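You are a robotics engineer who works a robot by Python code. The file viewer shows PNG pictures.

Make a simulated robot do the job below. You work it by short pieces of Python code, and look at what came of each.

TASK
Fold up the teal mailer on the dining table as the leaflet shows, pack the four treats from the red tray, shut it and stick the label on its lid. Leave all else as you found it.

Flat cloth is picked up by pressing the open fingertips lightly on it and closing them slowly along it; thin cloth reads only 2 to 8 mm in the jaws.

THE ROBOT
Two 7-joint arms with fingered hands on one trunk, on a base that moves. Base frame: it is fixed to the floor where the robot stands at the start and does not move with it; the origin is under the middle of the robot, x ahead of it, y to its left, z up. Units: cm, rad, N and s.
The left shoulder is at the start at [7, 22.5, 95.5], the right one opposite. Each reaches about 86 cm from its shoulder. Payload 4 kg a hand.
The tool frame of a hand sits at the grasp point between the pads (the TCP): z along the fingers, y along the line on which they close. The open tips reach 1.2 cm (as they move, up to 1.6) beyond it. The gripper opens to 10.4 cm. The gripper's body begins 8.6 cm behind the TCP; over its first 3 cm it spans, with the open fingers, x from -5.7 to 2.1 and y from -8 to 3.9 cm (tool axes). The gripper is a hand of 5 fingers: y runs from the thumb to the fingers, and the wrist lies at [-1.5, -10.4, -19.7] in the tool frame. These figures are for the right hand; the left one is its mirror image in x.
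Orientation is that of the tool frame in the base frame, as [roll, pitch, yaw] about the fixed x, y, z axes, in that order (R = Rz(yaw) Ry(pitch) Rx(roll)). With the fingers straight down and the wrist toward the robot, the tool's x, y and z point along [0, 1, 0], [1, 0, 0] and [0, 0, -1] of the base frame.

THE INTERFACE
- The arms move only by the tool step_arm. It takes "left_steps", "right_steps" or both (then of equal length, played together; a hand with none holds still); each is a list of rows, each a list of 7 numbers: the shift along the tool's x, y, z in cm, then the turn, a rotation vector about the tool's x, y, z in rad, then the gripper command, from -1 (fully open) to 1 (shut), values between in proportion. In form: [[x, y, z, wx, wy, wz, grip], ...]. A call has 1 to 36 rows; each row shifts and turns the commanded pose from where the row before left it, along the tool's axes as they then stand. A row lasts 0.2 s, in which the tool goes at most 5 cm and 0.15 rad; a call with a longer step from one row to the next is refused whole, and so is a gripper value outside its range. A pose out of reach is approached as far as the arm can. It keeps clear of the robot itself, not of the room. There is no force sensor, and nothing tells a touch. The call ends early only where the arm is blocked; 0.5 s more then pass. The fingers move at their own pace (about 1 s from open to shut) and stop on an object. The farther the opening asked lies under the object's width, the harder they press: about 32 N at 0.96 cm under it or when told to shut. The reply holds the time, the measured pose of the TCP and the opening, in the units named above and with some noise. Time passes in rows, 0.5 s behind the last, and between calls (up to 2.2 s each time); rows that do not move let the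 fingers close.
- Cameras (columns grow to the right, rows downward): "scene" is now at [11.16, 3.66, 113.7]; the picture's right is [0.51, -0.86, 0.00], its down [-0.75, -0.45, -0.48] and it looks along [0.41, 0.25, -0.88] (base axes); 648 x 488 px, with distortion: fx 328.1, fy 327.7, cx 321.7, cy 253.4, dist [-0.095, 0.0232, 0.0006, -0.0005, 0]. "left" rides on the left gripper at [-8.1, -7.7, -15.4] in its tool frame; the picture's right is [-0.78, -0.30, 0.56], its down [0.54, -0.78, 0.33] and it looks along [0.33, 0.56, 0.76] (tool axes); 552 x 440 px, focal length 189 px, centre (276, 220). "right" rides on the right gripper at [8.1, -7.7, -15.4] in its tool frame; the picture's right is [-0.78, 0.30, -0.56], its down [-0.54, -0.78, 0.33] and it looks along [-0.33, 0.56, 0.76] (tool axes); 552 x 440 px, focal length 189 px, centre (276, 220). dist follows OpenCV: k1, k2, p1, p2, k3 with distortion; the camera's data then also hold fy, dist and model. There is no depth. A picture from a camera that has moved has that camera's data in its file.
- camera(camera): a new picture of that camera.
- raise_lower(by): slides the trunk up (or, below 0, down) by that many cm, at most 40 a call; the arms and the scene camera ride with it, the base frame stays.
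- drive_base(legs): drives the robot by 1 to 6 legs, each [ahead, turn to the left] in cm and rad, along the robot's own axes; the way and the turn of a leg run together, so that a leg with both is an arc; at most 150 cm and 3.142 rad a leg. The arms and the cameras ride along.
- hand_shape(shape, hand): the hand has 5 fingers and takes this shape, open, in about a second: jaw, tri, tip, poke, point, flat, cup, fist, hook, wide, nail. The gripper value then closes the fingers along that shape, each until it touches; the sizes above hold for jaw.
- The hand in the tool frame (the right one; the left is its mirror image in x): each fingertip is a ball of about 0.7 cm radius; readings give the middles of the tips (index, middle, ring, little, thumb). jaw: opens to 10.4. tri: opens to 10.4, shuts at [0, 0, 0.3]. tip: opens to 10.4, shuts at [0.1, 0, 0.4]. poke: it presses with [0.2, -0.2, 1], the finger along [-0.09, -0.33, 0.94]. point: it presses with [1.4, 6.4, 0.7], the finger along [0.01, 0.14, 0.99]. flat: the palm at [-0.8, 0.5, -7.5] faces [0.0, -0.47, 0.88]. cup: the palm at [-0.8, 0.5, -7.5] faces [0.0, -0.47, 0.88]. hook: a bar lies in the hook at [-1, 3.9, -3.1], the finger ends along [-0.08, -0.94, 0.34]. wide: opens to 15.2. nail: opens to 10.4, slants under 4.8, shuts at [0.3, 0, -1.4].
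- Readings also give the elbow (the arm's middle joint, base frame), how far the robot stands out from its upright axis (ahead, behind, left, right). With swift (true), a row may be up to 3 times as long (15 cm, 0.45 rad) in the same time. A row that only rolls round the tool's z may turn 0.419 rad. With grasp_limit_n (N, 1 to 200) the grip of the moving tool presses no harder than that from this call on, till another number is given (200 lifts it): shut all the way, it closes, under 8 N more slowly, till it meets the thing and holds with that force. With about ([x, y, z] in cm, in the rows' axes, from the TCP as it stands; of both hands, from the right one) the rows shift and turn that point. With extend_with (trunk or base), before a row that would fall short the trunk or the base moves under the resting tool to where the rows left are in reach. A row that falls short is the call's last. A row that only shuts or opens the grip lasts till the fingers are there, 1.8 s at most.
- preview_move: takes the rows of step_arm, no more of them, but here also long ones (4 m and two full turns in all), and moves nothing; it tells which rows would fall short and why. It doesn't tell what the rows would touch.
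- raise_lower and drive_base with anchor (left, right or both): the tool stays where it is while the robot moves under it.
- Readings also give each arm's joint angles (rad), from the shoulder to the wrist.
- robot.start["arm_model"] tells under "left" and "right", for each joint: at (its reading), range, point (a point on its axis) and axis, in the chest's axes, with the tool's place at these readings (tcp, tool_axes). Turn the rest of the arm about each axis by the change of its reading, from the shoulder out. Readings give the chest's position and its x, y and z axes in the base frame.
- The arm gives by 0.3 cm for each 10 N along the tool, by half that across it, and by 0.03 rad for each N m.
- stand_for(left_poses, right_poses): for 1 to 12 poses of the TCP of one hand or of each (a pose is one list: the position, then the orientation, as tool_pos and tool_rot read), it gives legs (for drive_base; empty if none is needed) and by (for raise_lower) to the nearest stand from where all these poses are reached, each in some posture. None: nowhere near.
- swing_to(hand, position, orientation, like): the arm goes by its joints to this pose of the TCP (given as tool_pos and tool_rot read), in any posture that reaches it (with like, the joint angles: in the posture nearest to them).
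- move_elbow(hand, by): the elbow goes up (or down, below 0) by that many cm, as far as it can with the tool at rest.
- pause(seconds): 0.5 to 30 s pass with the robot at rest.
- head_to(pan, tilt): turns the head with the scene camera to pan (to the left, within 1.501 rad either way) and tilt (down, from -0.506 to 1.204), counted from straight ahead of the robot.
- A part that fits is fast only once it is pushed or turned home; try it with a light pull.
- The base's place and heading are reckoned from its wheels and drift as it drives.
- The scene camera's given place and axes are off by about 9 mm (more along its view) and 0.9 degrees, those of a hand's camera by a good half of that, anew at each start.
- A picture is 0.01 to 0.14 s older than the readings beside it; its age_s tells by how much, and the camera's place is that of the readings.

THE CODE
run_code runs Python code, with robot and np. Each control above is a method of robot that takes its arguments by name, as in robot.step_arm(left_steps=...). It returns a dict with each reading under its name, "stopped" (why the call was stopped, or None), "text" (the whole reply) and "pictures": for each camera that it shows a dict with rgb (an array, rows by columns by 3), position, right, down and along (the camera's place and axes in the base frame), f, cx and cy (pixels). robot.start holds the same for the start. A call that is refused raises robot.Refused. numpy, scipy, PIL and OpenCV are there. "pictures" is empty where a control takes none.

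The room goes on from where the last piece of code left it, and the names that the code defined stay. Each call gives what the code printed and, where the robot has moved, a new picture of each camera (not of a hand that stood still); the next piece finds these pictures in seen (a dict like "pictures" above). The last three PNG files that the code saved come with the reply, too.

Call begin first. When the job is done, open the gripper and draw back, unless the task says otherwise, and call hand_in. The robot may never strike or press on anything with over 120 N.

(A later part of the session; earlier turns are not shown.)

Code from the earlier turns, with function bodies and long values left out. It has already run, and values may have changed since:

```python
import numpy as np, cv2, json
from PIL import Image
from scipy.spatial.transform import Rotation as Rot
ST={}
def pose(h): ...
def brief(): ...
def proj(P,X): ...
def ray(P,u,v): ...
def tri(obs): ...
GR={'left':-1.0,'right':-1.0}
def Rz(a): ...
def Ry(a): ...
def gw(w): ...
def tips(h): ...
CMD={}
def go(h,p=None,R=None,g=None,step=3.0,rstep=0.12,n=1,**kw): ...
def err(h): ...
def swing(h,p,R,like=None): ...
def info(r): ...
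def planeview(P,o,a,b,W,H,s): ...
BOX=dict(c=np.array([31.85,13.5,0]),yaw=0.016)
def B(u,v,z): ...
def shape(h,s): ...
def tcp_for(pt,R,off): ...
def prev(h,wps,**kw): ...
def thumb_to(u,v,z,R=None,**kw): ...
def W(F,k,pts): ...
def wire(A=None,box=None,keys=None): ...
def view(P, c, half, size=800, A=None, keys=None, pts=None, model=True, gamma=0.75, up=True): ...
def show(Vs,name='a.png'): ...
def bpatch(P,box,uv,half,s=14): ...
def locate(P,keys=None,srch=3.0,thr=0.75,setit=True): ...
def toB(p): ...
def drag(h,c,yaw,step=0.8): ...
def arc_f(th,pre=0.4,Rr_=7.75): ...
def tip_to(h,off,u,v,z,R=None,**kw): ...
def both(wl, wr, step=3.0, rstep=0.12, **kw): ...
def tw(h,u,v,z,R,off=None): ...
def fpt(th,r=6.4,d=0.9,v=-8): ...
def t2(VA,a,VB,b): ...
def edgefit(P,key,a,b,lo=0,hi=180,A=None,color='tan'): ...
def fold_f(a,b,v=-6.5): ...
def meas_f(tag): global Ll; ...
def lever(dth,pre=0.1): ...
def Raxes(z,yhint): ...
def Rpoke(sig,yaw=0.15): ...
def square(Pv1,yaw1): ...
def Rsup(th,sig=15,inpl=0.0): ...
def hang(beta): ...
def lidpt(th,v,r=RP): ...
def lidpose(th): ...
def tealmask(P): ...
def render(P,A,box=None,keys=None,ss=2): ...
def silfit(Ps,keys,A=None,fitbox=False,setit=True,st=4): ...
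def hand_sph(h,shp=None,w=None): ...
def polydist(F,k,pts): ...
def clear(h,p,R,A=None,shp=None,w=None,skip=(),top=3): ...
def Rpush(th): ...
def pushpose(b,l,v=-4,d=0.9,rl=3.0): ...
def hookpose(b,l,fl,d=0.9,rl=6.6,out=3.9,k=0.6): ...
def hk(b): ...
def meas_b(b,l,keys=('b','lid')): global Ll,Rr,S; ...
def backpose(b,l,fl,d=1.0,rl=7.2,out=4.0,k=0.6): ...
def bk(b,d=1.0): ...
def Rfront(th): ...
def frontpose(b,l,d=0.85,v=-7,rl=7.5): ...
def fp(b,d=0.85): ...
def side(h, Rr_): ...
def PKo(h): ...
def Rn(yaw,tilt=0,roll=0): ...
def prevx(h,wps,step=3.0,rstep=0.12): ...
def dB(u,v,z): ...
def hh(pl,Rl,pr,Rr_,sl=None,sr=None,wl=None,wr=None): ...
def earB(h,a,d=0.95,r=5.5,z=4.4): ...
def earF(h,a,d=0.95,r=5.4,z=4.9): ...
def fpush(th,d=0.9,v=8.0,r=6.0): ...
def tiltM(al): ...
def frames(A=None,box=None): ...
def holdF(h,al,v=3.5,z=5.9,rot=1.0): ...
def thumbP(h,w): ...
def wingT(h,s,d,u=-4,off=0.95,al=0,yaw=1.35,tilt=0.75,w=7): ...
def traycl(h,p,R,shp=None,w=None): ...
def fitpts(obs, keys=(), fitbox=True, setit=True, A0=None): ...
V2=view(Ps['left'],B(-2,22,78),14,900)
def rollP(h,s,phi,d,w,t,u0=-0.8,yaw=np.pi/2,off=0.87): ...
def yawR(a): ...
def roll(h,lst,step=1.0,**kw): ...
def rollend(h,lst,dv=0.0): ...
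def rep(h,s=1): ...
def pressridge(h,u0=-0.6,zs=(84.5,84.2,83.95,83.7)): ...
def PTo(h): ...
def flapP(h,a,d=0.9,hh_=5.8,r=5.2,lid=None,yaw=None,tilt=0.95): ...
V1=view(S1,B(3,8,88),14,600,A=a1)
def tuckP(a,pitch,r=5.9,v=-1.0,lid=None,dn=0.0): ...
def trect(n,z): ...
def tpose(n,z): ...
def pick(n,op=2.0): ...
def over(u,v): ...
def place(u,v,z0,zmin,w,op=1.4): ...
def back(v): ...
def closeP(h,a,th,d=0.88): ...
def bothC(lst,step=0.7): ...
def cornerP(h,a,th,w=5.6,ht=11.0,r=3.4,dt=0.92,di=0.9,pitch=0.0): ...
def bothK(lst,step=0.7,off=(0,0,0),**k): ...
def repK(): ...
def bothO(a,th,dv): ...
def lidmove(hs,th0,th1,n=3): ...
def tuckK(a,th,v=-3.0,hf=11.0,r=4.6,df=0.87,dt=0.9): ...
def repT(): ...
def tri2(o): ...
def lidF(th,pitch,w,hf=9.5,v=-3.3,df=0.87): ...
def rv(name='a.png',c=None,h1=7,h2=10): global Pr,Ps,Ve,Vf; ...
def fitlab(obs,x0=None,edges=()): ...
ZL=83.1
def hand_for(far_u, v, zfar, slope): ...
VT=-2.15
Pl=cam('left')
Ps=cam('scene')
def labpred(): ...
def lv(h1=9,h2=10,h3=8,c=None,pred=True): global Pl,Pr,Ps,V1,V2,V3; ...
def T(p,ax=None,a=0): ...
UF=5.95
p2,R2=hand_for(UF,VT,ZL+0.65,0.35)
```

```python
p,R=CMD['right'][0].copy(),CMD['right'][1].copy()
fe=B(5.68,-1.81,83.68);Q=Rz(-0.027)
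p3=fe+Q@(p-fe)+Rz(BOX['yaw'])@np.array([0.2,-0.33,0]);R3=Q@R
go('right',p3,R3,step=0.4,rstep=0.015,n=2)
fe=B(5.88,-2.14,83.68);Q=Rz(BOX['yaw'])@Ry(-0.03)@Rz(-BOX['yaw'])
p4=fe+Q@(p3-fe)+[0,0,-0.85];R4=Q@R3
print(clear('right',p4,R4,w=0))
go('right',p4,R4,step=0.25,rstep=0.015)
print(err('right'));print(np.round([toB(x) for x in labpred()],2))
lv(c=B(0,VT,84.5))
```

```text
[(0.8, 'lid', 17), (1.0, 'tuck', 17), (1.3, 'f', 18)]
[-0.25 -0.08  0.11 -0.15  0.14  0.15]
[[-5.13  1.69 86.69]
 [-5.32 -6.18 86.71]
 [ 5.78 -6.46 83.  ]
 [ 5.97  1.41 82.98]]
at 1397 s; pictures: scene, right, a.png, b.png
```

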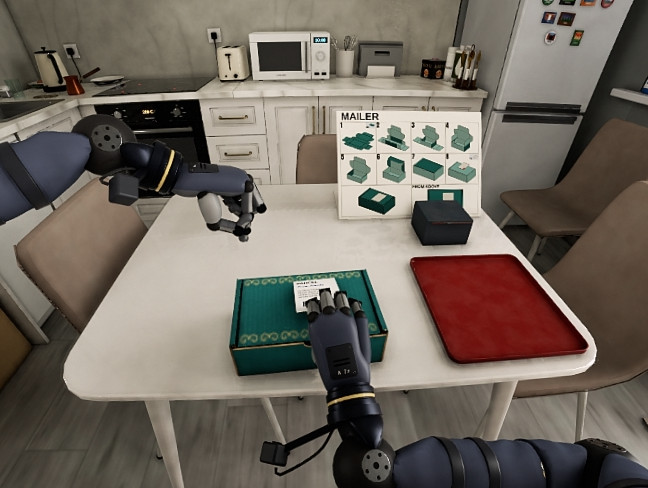

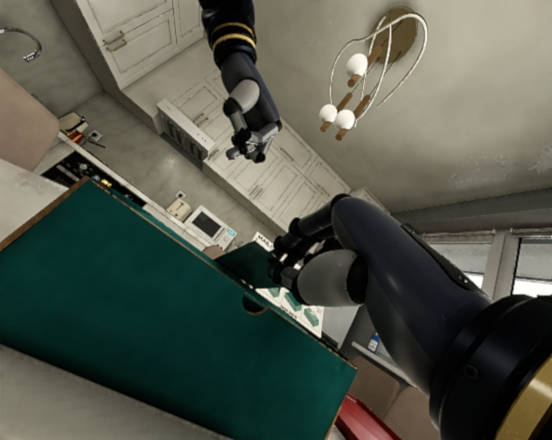

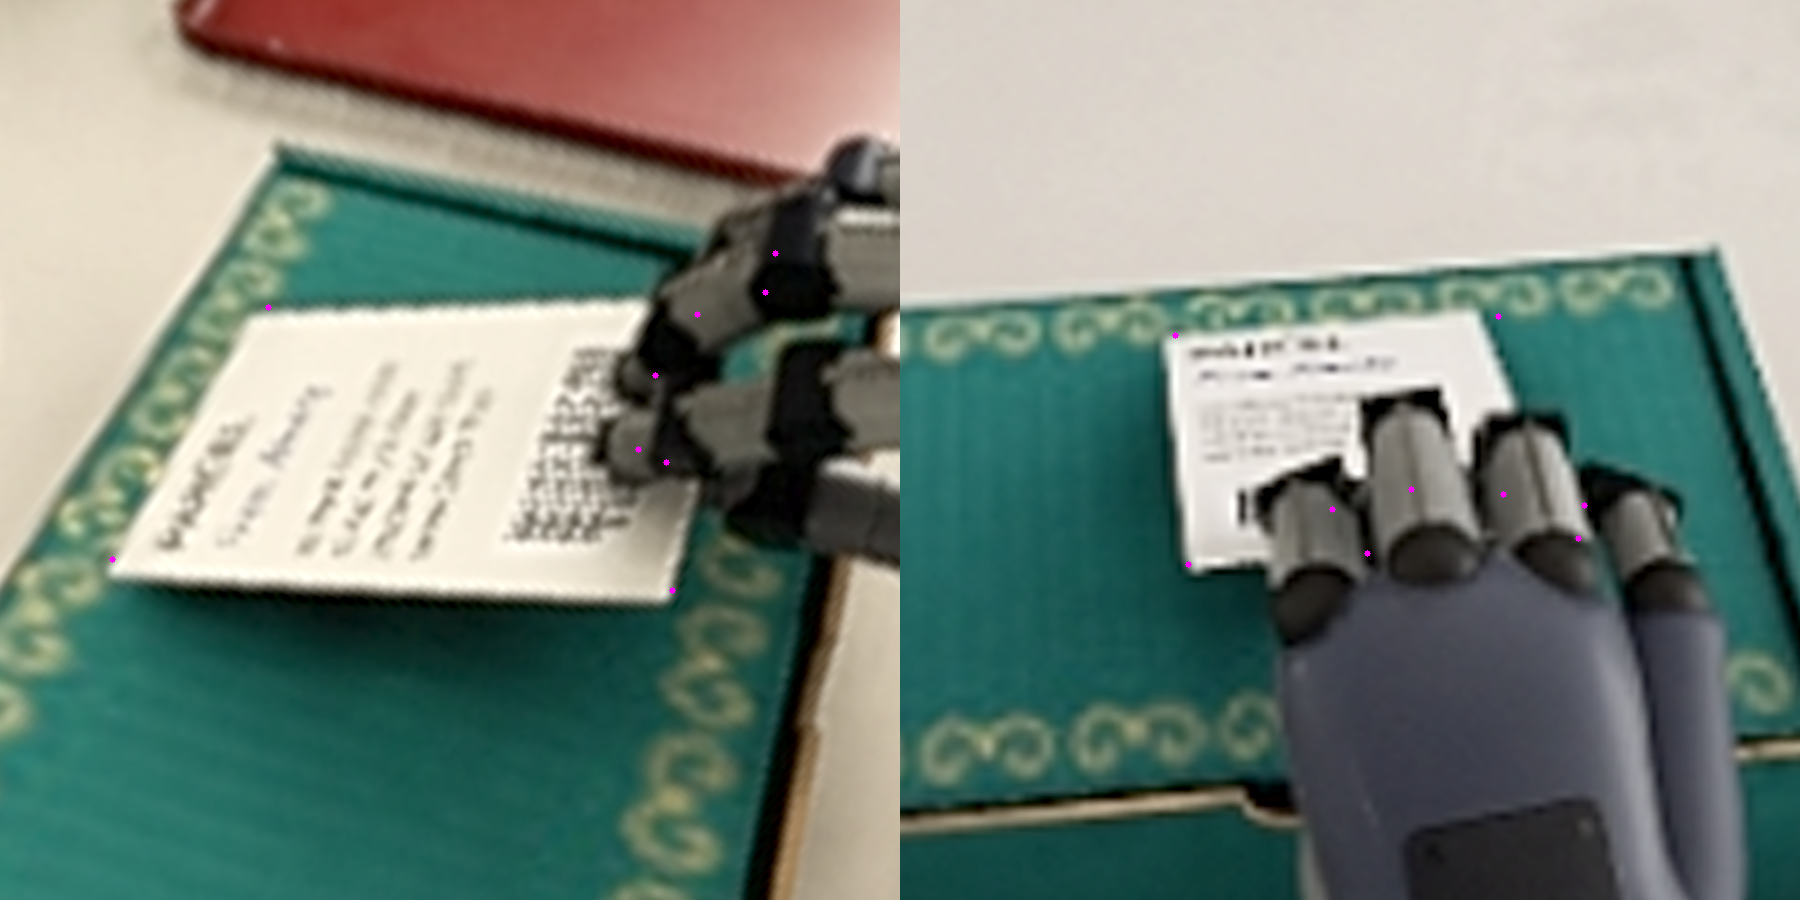

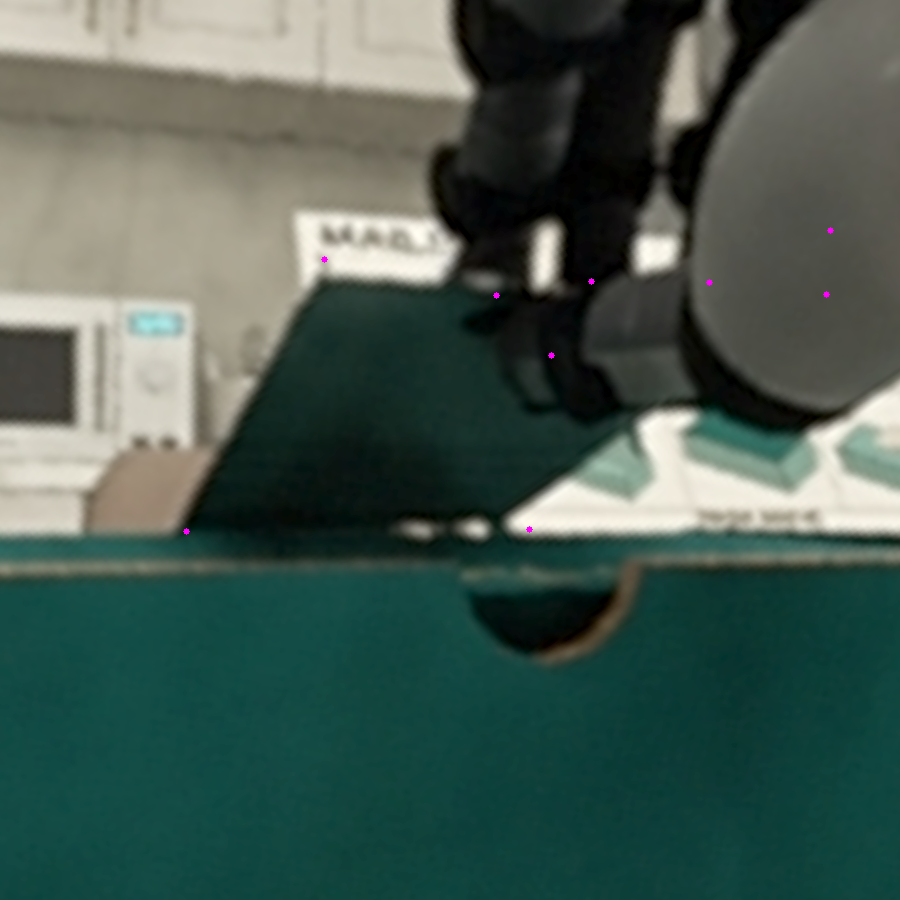

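```python
def boxtop(P,z=82.9,s=32,u0=-10,u1=10,v0=-14,v1=14,lab=True):
    us=np.arange(u1,u0,-1/s);vs=np.arange(v1,v0,-1/s);Vv,U=np.meshgrid(vs,us)
    pts=BOX['c']+np.stack([U.ravel(),Vv.ravel(),np.full(U.size,z)],1)@Rz(BOX['yaw']).T
    uv=proj(P,pts).astype(np.float32)
    im=np.ascontiguousarray(cv2.remap(P['rgb'],uv[:,0].reshape(U.shape),uv[:,1].reshape(U.shape),cv2.INTER_CUBIC))
    if lab:
        px=lambda u,v:(int((v1-v)*s),int((u1-u)*s))
        cv2.rectangle(im,px(0.13+5.8,VT+3.88),px(0.13-5.8,VT-3.88),(255,0,255),1)
        cv2.rectangle(im,px(7.7,11.05),px(-7.45,-11.05),(255,255,0),1)
    return im
Image.fromarray(np.hstack([boxtop(Pl),boxtop(Ps)])).save('c.png')
p5=p4+[0,0,-0.35];go('right',p5,R4,step=0.2)
RPb=Rn(-1.25,-0.3)
def pk(u,v,z,R=None):
    R=RPb if R is None else R
    return tcp_for(B(u,v,z+0.7),R,(-0.2,0,0.25))
print(ST['left_fingertips'])
print(hh(pk(4.7,VT,82.5),RPb,*pose('right'),'poke','jaw',wr=0))
go('left',pk(4.7,VT,88),RPb,step=2)
go('left',pk(4.7,VT,84.8),RPb,step=1)
print(toB(tips('left')[0]),err('left'),err('right'))
lv(c=B(1,VT,84.5),pred=False)
```

```text
[[-0.48, -1.29, -0.27], [0.92, -0.39, -4.67], [2.54, -0.79, -5.43], [3.72, -0.77, -6.07], [-1.63, 0.78, -3.81]]
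(5.9, 5, 0)
[ 4.11 -0.89 85.67] [ 0.01 -0.02  0.05  0.02  0.01  0.07] [-0.17 -0.05  0.07 -0.15  0.2   0.14]
at 1402 s; pictures: scene, left, c.png, a.png, b.png
```

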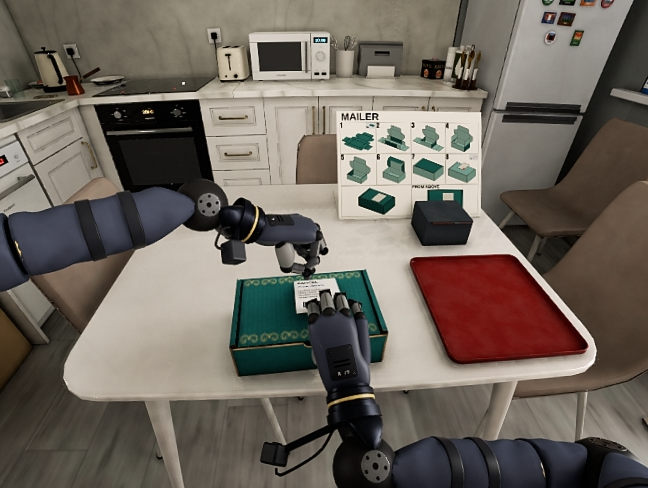

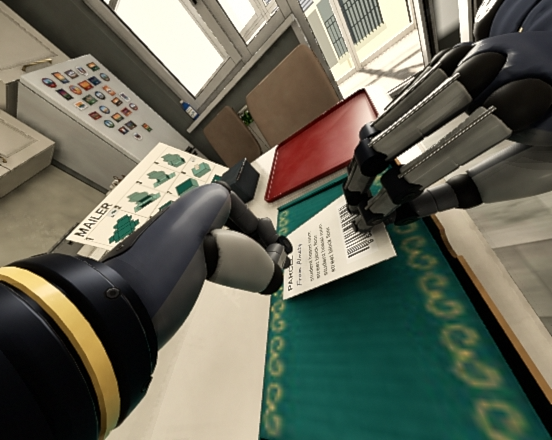

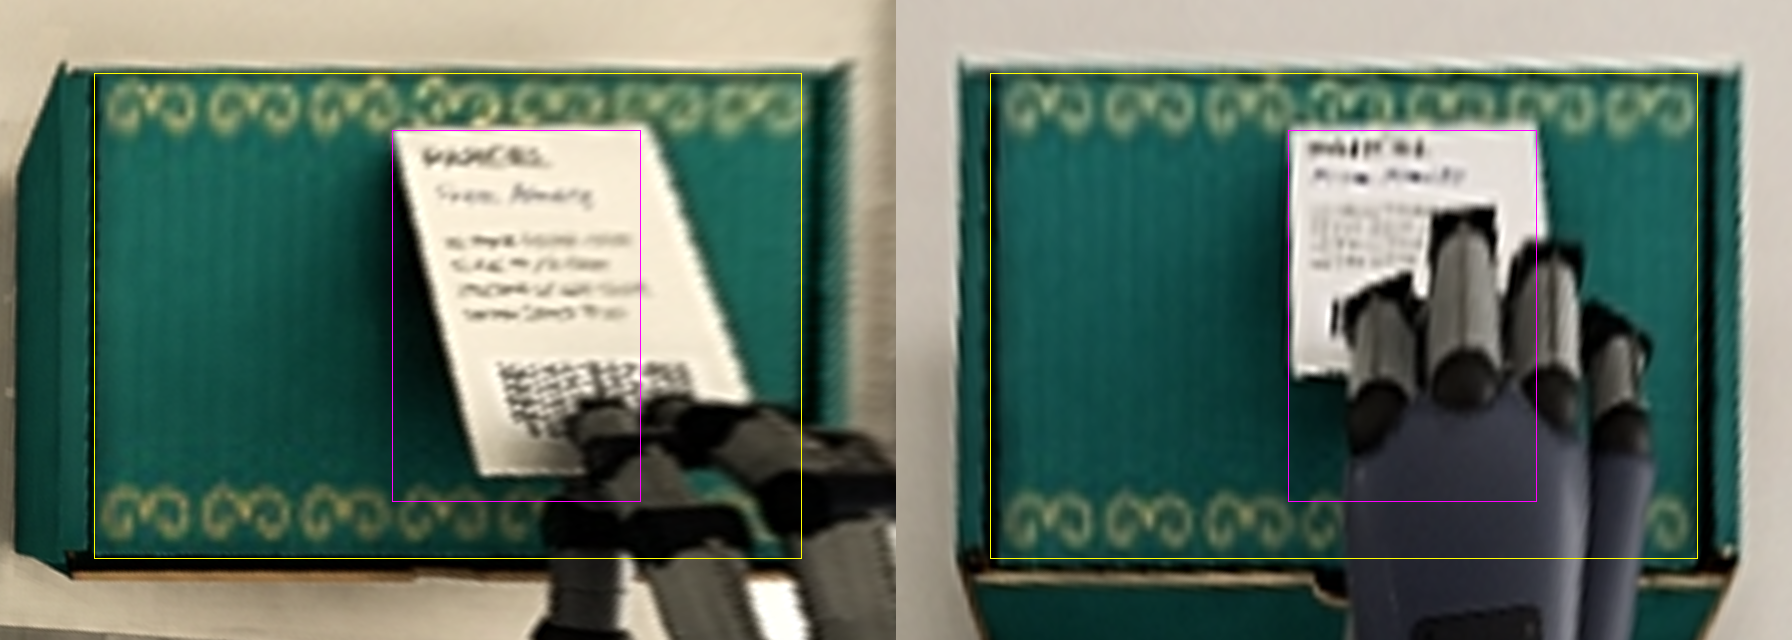

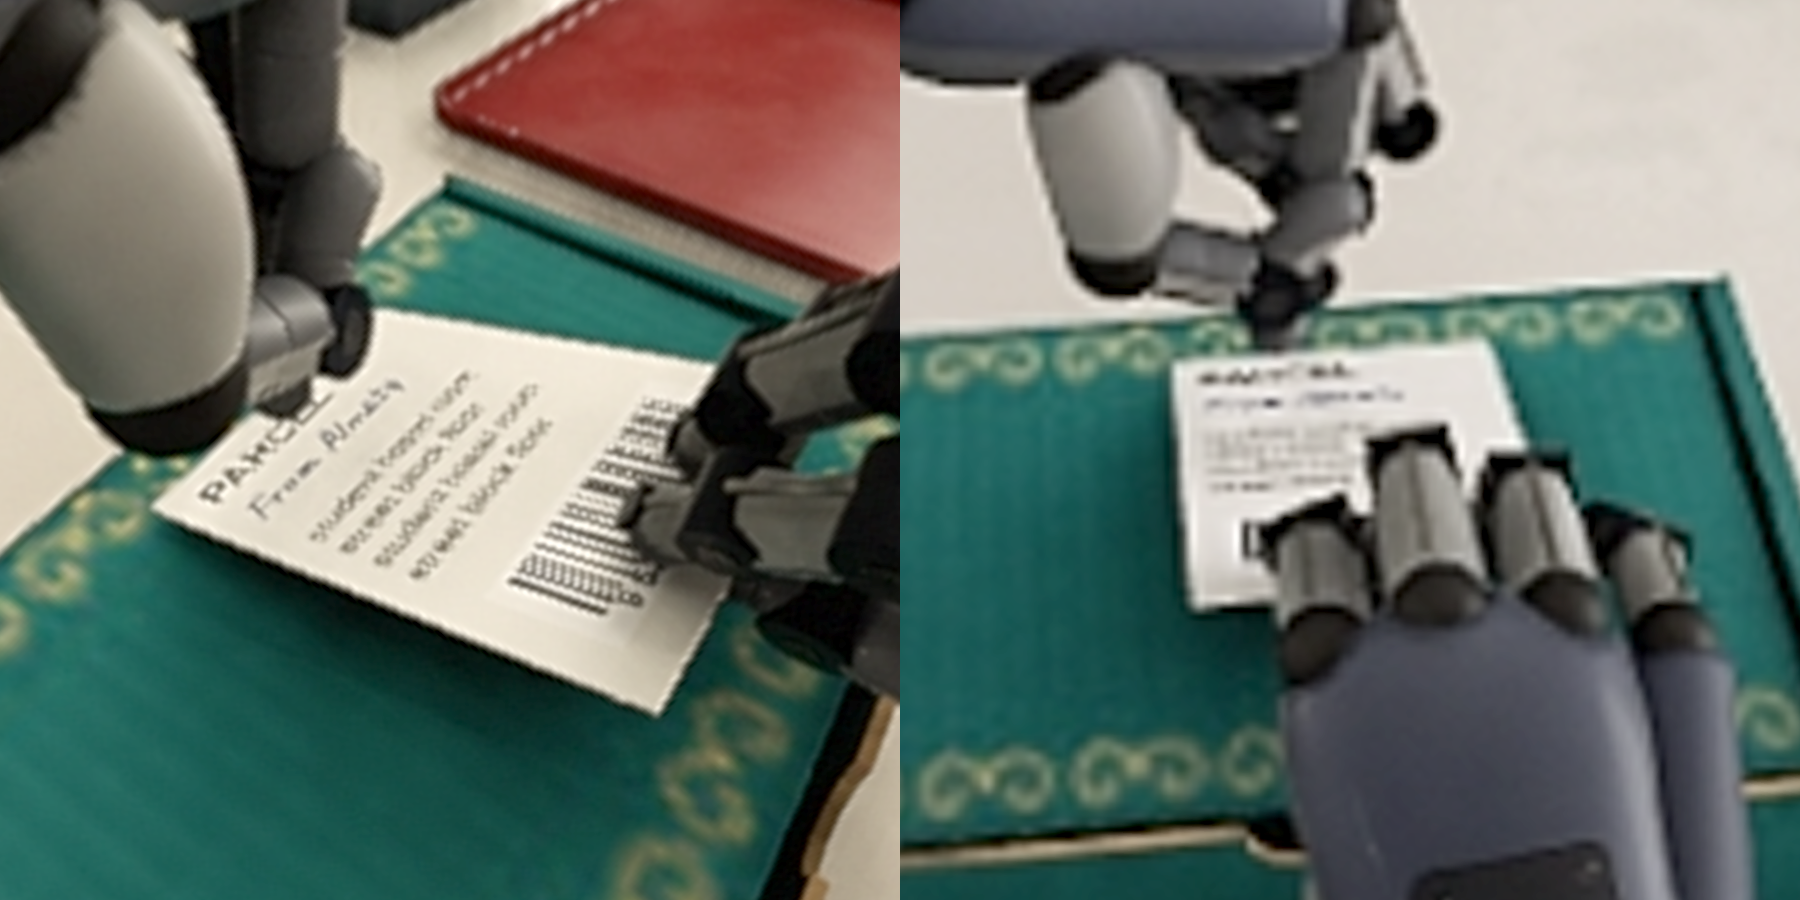

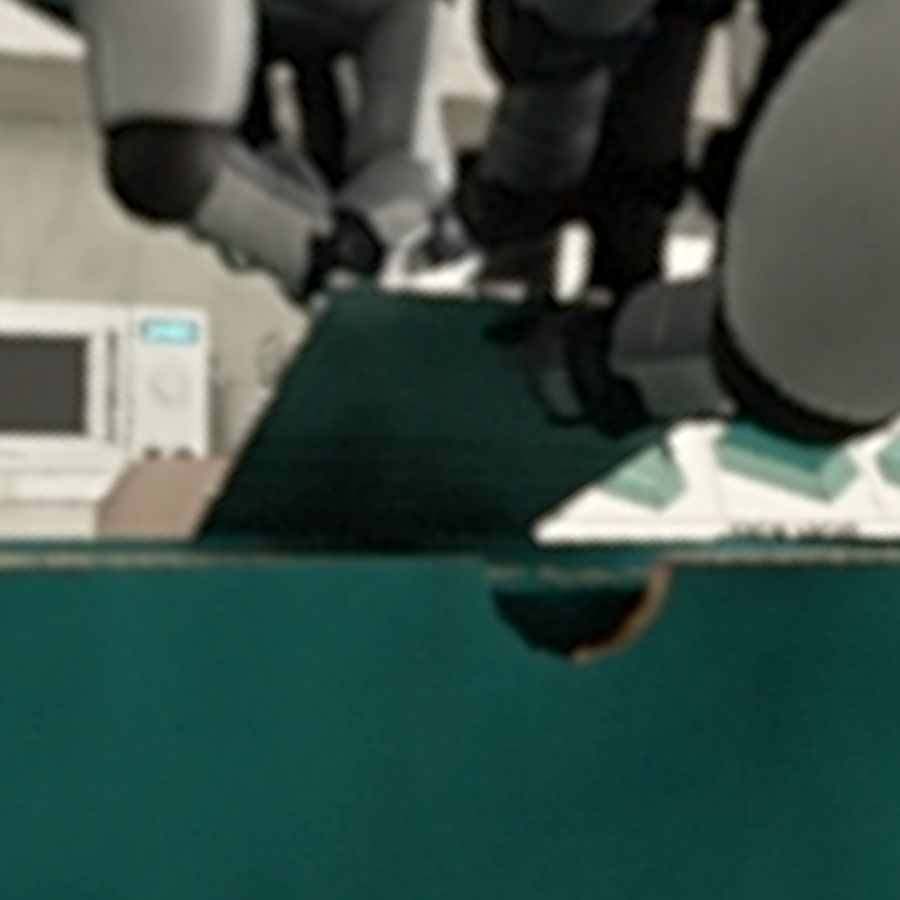

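```python
print(GR)
OFFL=np.array([-0.45,-1.28,-0.27])
def pk(u,v,z,R=None):
    R=RPb if R is None else R
    return tcp_for(B(u,v,z+0.7),R,OFFL)
go('left',pk(4.95,VT,84.2),RPb,step=0.8)
print(toB(tips('left')[0]))
go('left',pk(4.95,VT,83.0),RPb,step=0.3)
print(toB(tips('left')[0]),err('left'))
go('left',pk(4.95,VT,82.55),RPb,step=0.15,n=2)
print(toB(tips('left')[0]),err('left'),err('right'),ST['left_fingertips'][0])
lv(c=B(1,VT,84.5),pred=False)
```

```text
{'left': -1.0, 'right': 1.0}
[ 4.84 -2.07 84.89]
[ 5.01 -2.35 83.88] [-0.12  0.19  0.23 -0.09 -0.03  0.18]
[ 5.28 -2.73 83.82] [-0.06  0.21  0.7  -0.36 -0.3   0.24] [-0.21 -0.03  0.08 -0.14  0.09  0.16] [-0.28, -0.5, 0.1]
at 1405 s; pictures: scene, left, a.png, b.png
```

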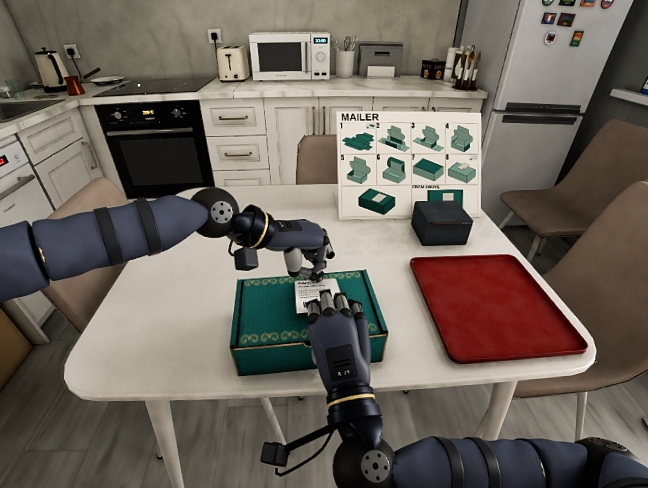

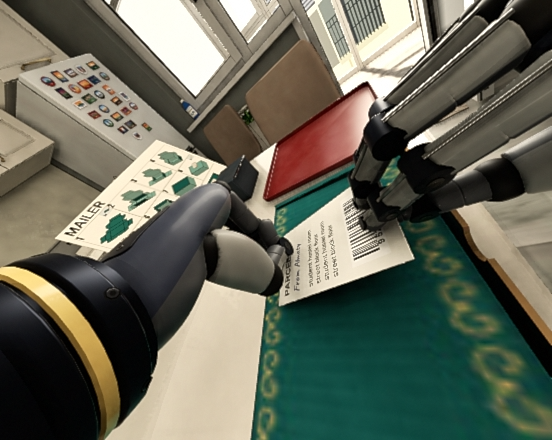

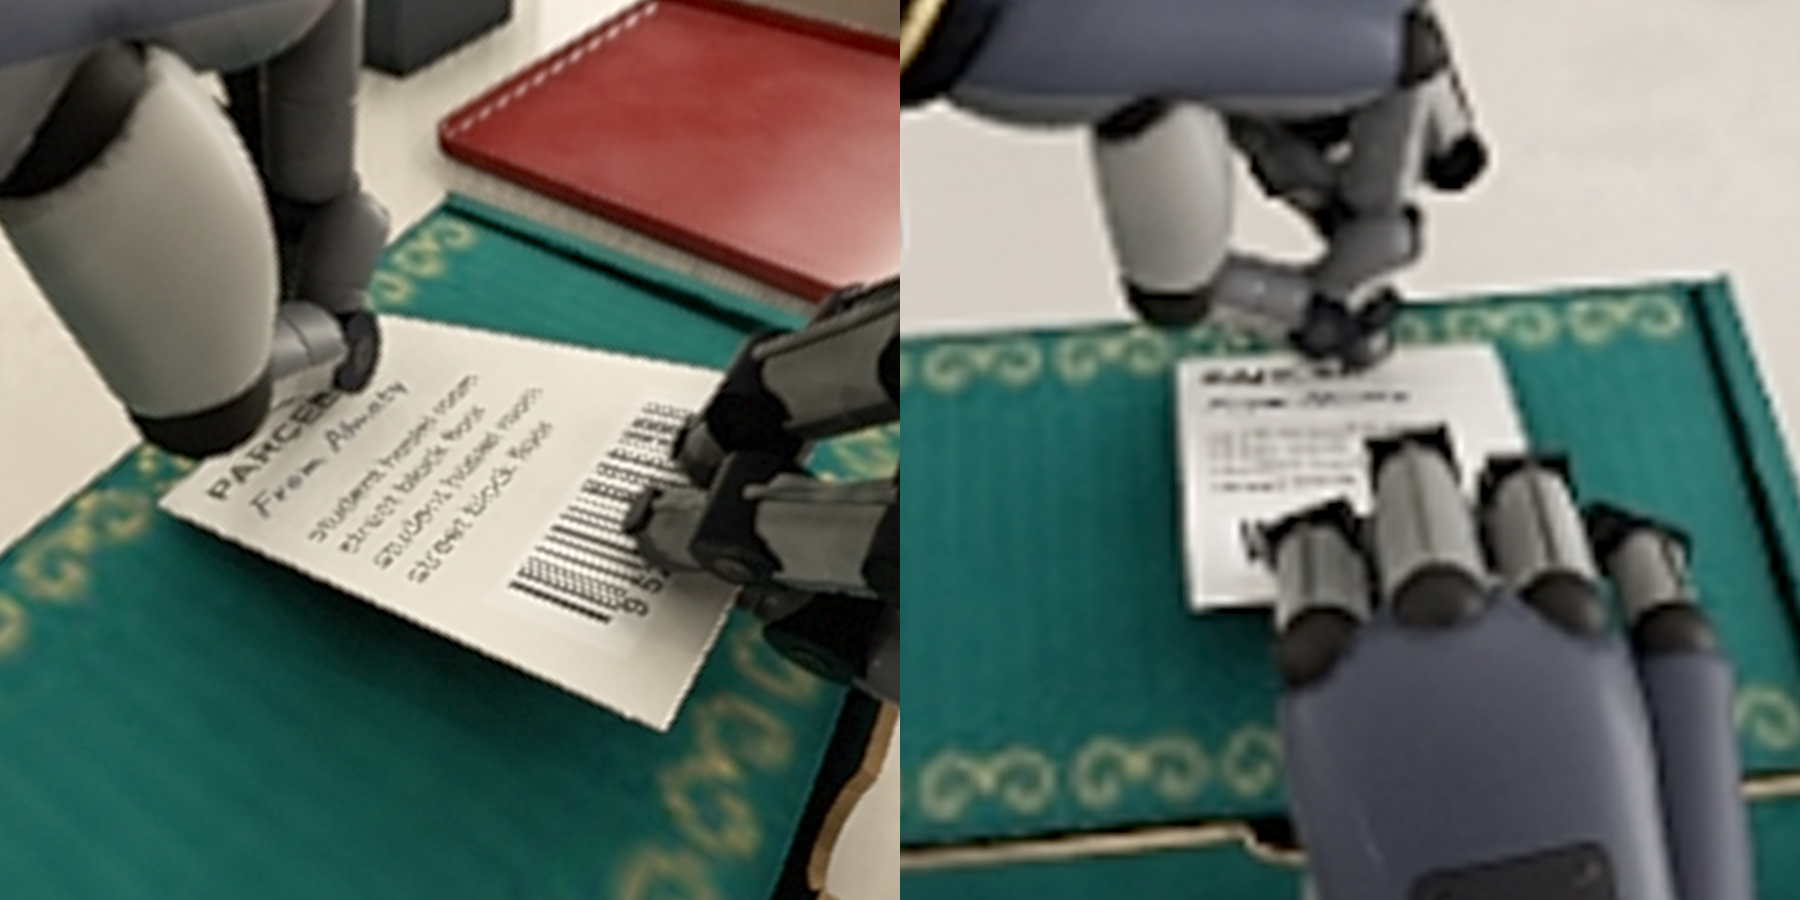

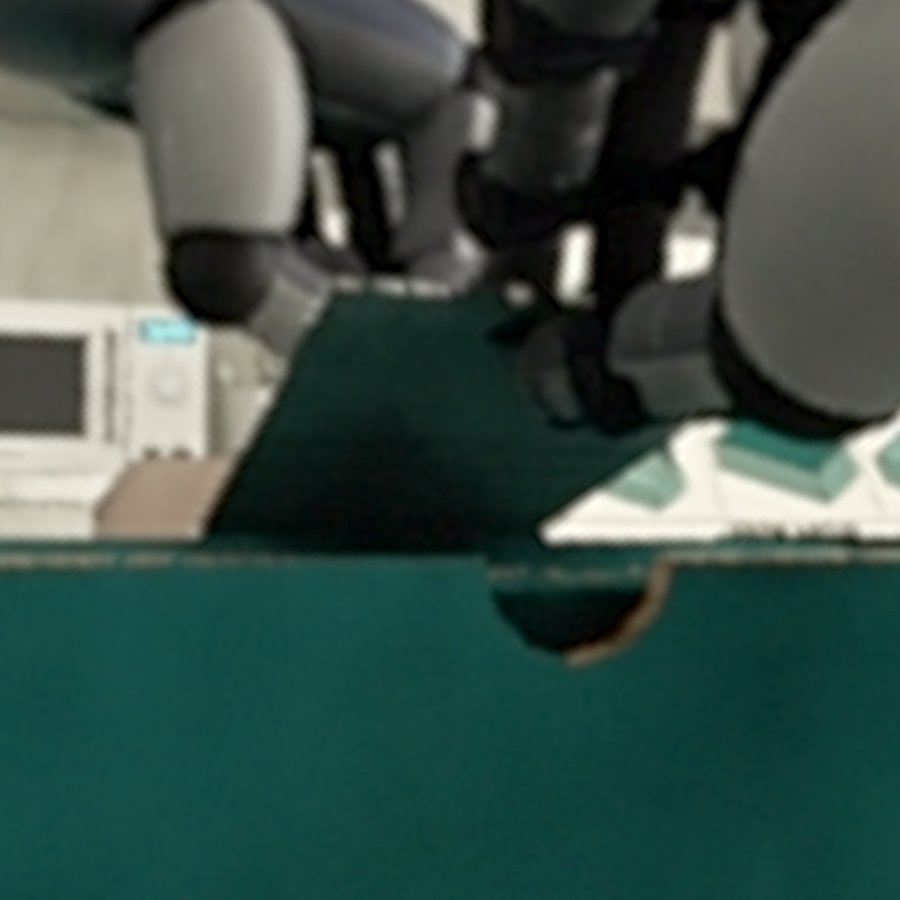

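```python
go('left',CMD['left'][0]+[0,0,0.3],RPb,step=0.15)
print(err('left'))
go('right',None,None,gw(1.6),n=4)
print(ST['right_gripper_width'],np.round([toB(t) for t in tips('right')],2))
lv(c=B(0,VT,84.5),pred=False)
```

```text
[-0.02  0.1   0.35 -0.14 -0.23  0.24]
1.54 [[-3.49 -1.17 87.17]
 [-3.48 -2.83 87.47]
 [-3.8  -4.53 87.76]
 [-4.79 -5.93 88.72]
 [-4.54 -2.29 84.21]]
at 1408 s; pictures: scene, right, a.png, b.png
```

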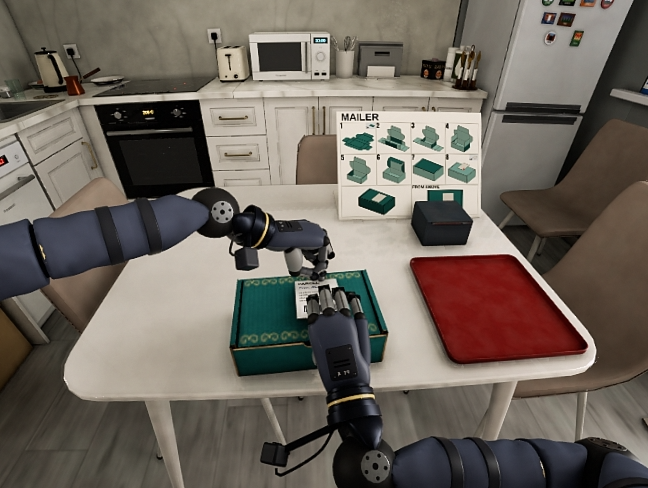

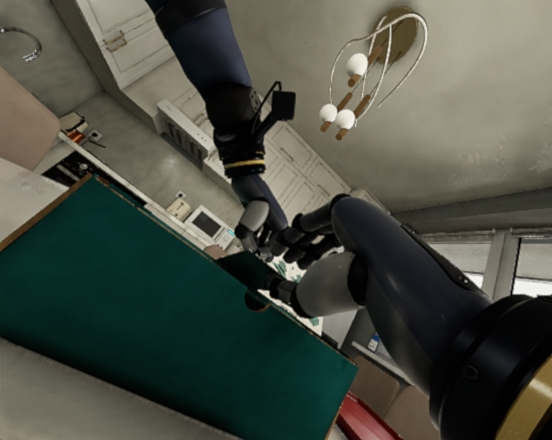

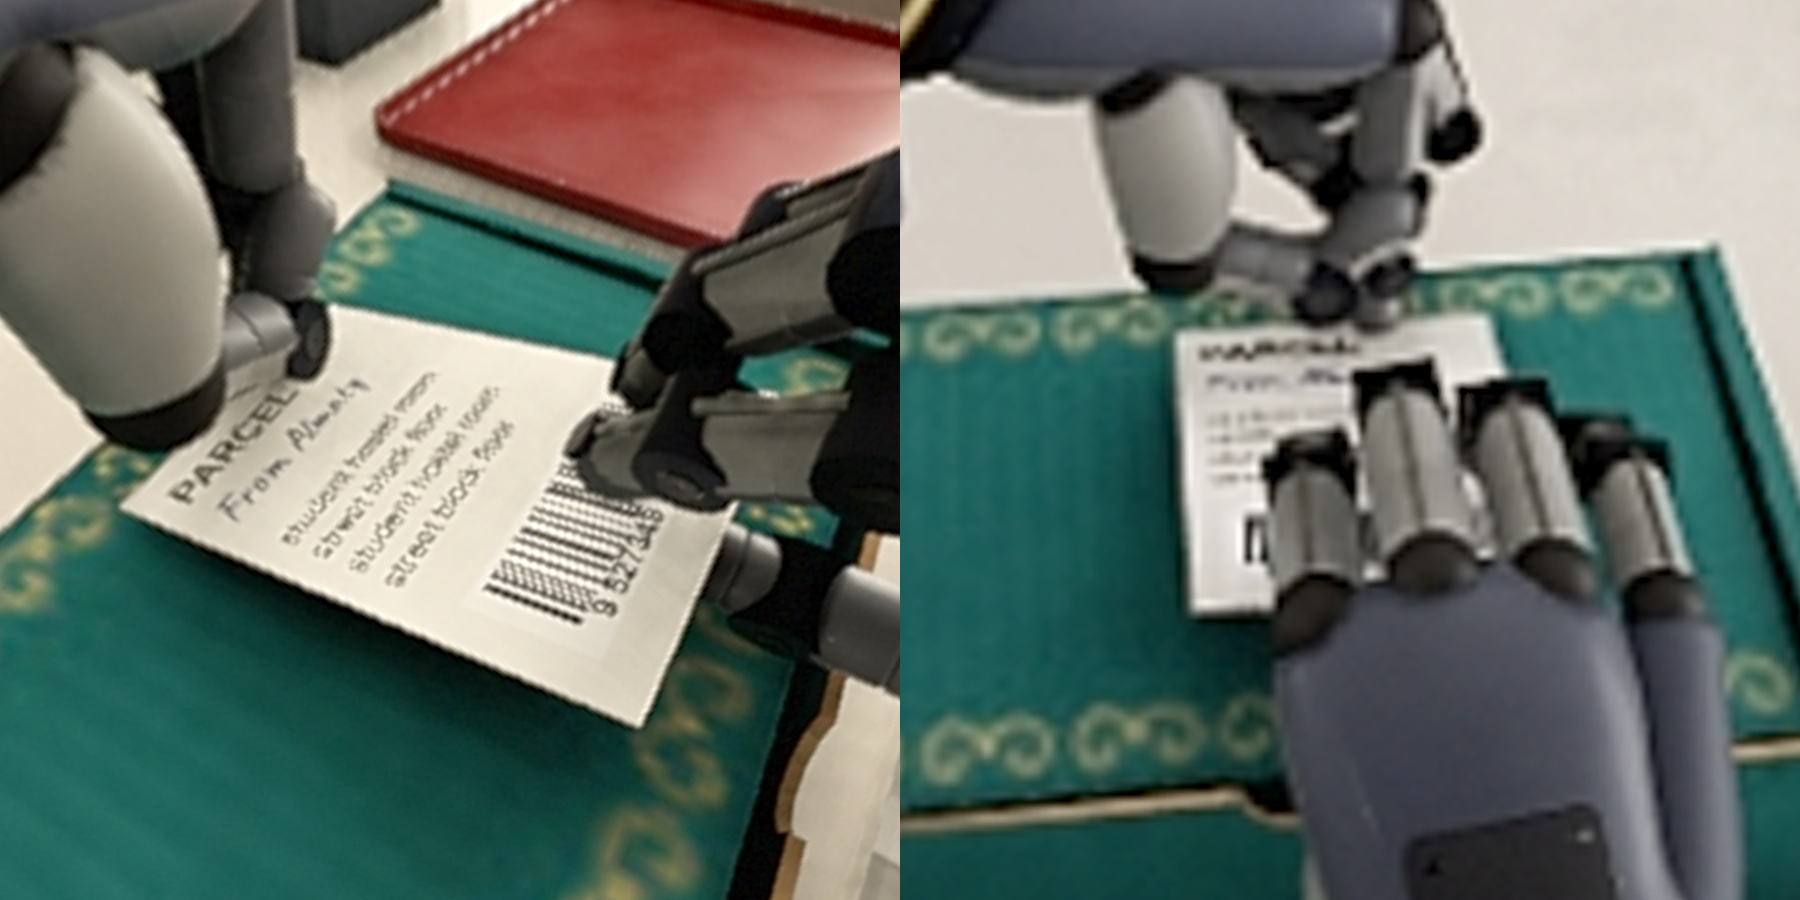

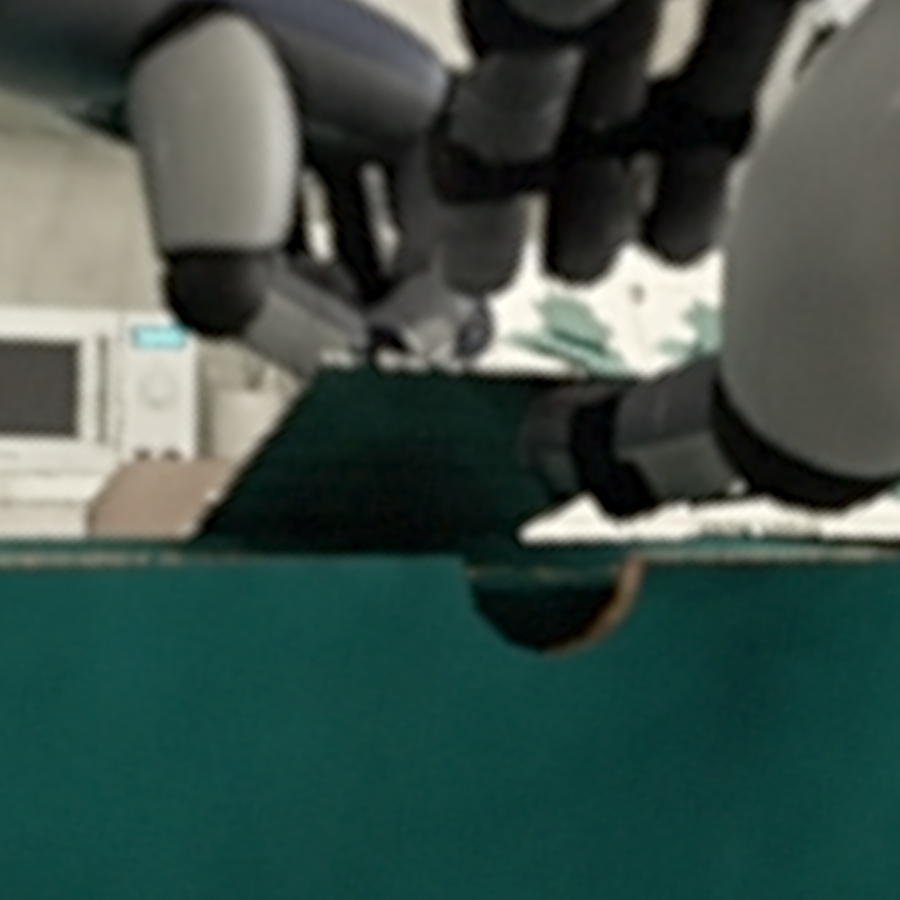

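```python
p,R=CMD['right'][0].copy(),CMD['right'][1].copy()
ub=Rz(BOX['yaw'])@np.array([1.,0,0])
go('right',p-2.8*ub+[0,0,0.15],R,step=0.35)
go('right',p-4.5*ub+[0,-1,3],R,step=1)
brief()
lv(c=B(0,VT,83.5),pred=False)
Image.fromarray(np.hstack([boxtop(Pl,83.0),boxtop(Ps,83.0)])).save('b.png')
```

```text
left [29.78  1.39 83.8 ] [2.842, 0.001, 0.324] w 0.02 poke q [1.667, 0.497, -1.749, 1.468, 2.114, -0.567, -0.555] elb [6.76, 41.05, 102.69]
right [15.42  0.36 88.89] [1.899, 0.141, 1.669] w 1.54 jaw q [0.654, 0.555, -1.4, 2.414, -1.077, -1.429, 1.148] elb [-5.4, -33.94, 77.9]
t 1412.0 stopped None chest [-30.0, 4.52, 100.54] base [-30.3, 4.36, 0.001]
at 1412 s; pictures: scene, right, a.png, b.png
```

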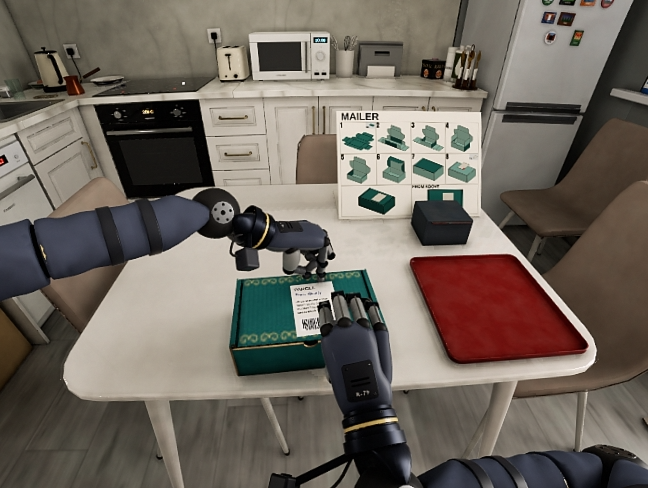

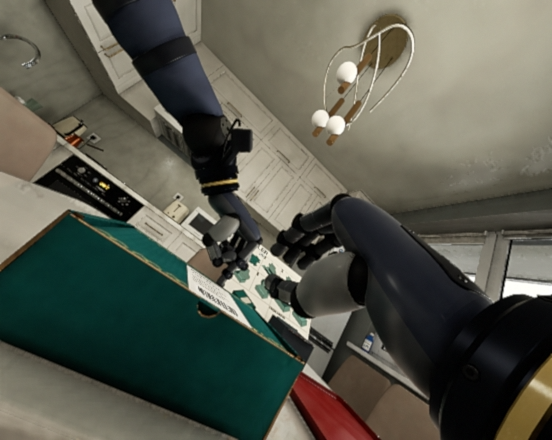

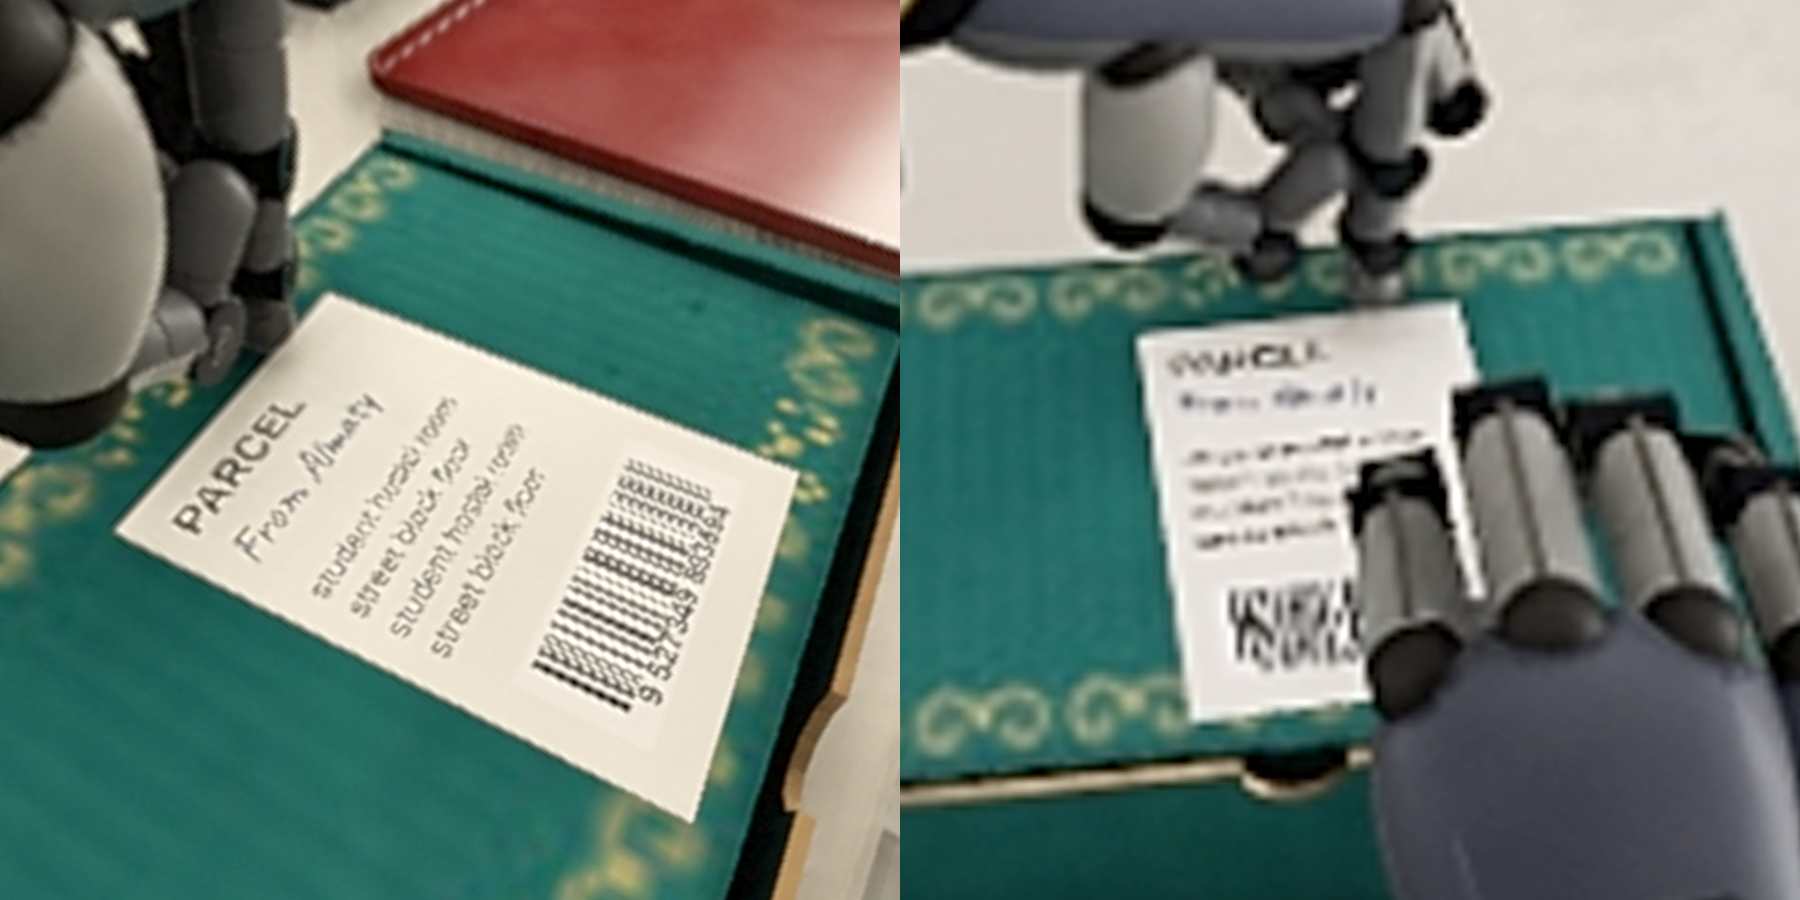

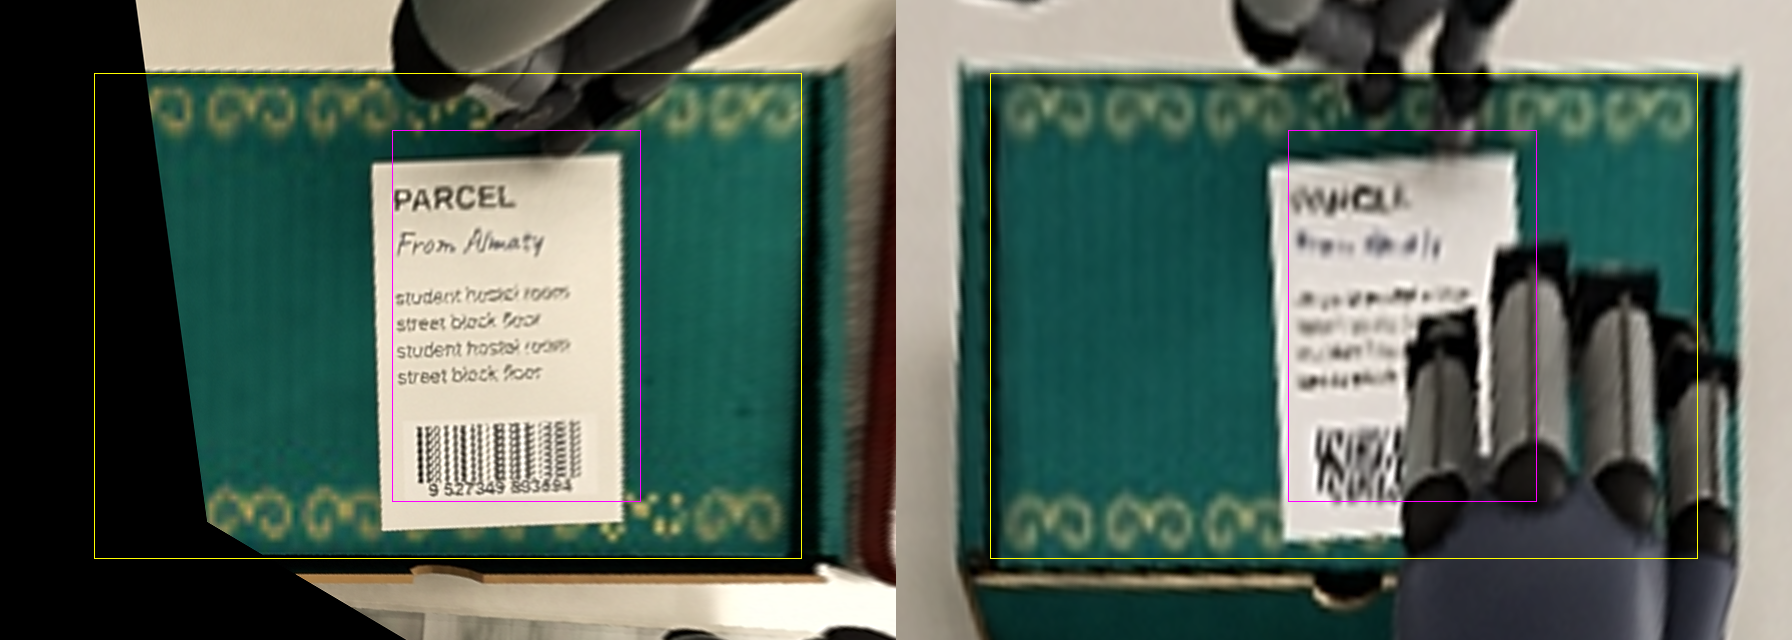

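```python
print(toB(tips('left')[0]),err('left'),ST['left_fingertips'][0])
for o in ([(V1,113,530),(V2,236,338)],[(V1,330,293),(V2,557,302)],[(V1,693,823),(V2,293,722)]):
    X,r=tri(o);print(np.round(toB(X),2),r)
go('left',CMD['left'][0]+[0,0,2.5],RPb,step=0.8)
print(ST['left_fingertips'][0])
p,R=CMD['right']
go('right',(17,-9,88.5),Rn(0.35,-1.15),step=2,rstep=0.06)
brief()
lv(c=B(0,VT,83.5),pred=False)
```

```text
[ 5.26 -3.32 83.53] [-0.12  0.02  0.13  0.    0.06  0.18] [-0.32, -0.11, 0.25]
[ 5.01  2.35 82.83] [0.04 0.04]
[ 5.09 -5.3  83.07] [0. 0.]
[-6.62  1.89 82.62] [0.05 0.05]
[-0.33, -0.31, 0.13]
left [29.78  1.48 86.2 ] [2.842, 0.001, 0.324] w 0.02 poke q [1.702, 0.499, -1.728, 1.47, 2.115, -0.606, -0.525] elb [6.63, 41.34, 104.26]
right [16.95 -9.01 88.53] [1.996, 0.0, 1.926] w 1.54 jaw q [0.661, 1.162, -1.239, 2.512, -0.908, -0.969, 1.768] elb [-13.36, -47.31, 89.37]
t 1415.1 stopped None chest [-29.96, 4.53, 100.53] base [-30.3, 4.36, 0.001]
at 1415 s; pictures: scene, right, left, a.png, b.png
```

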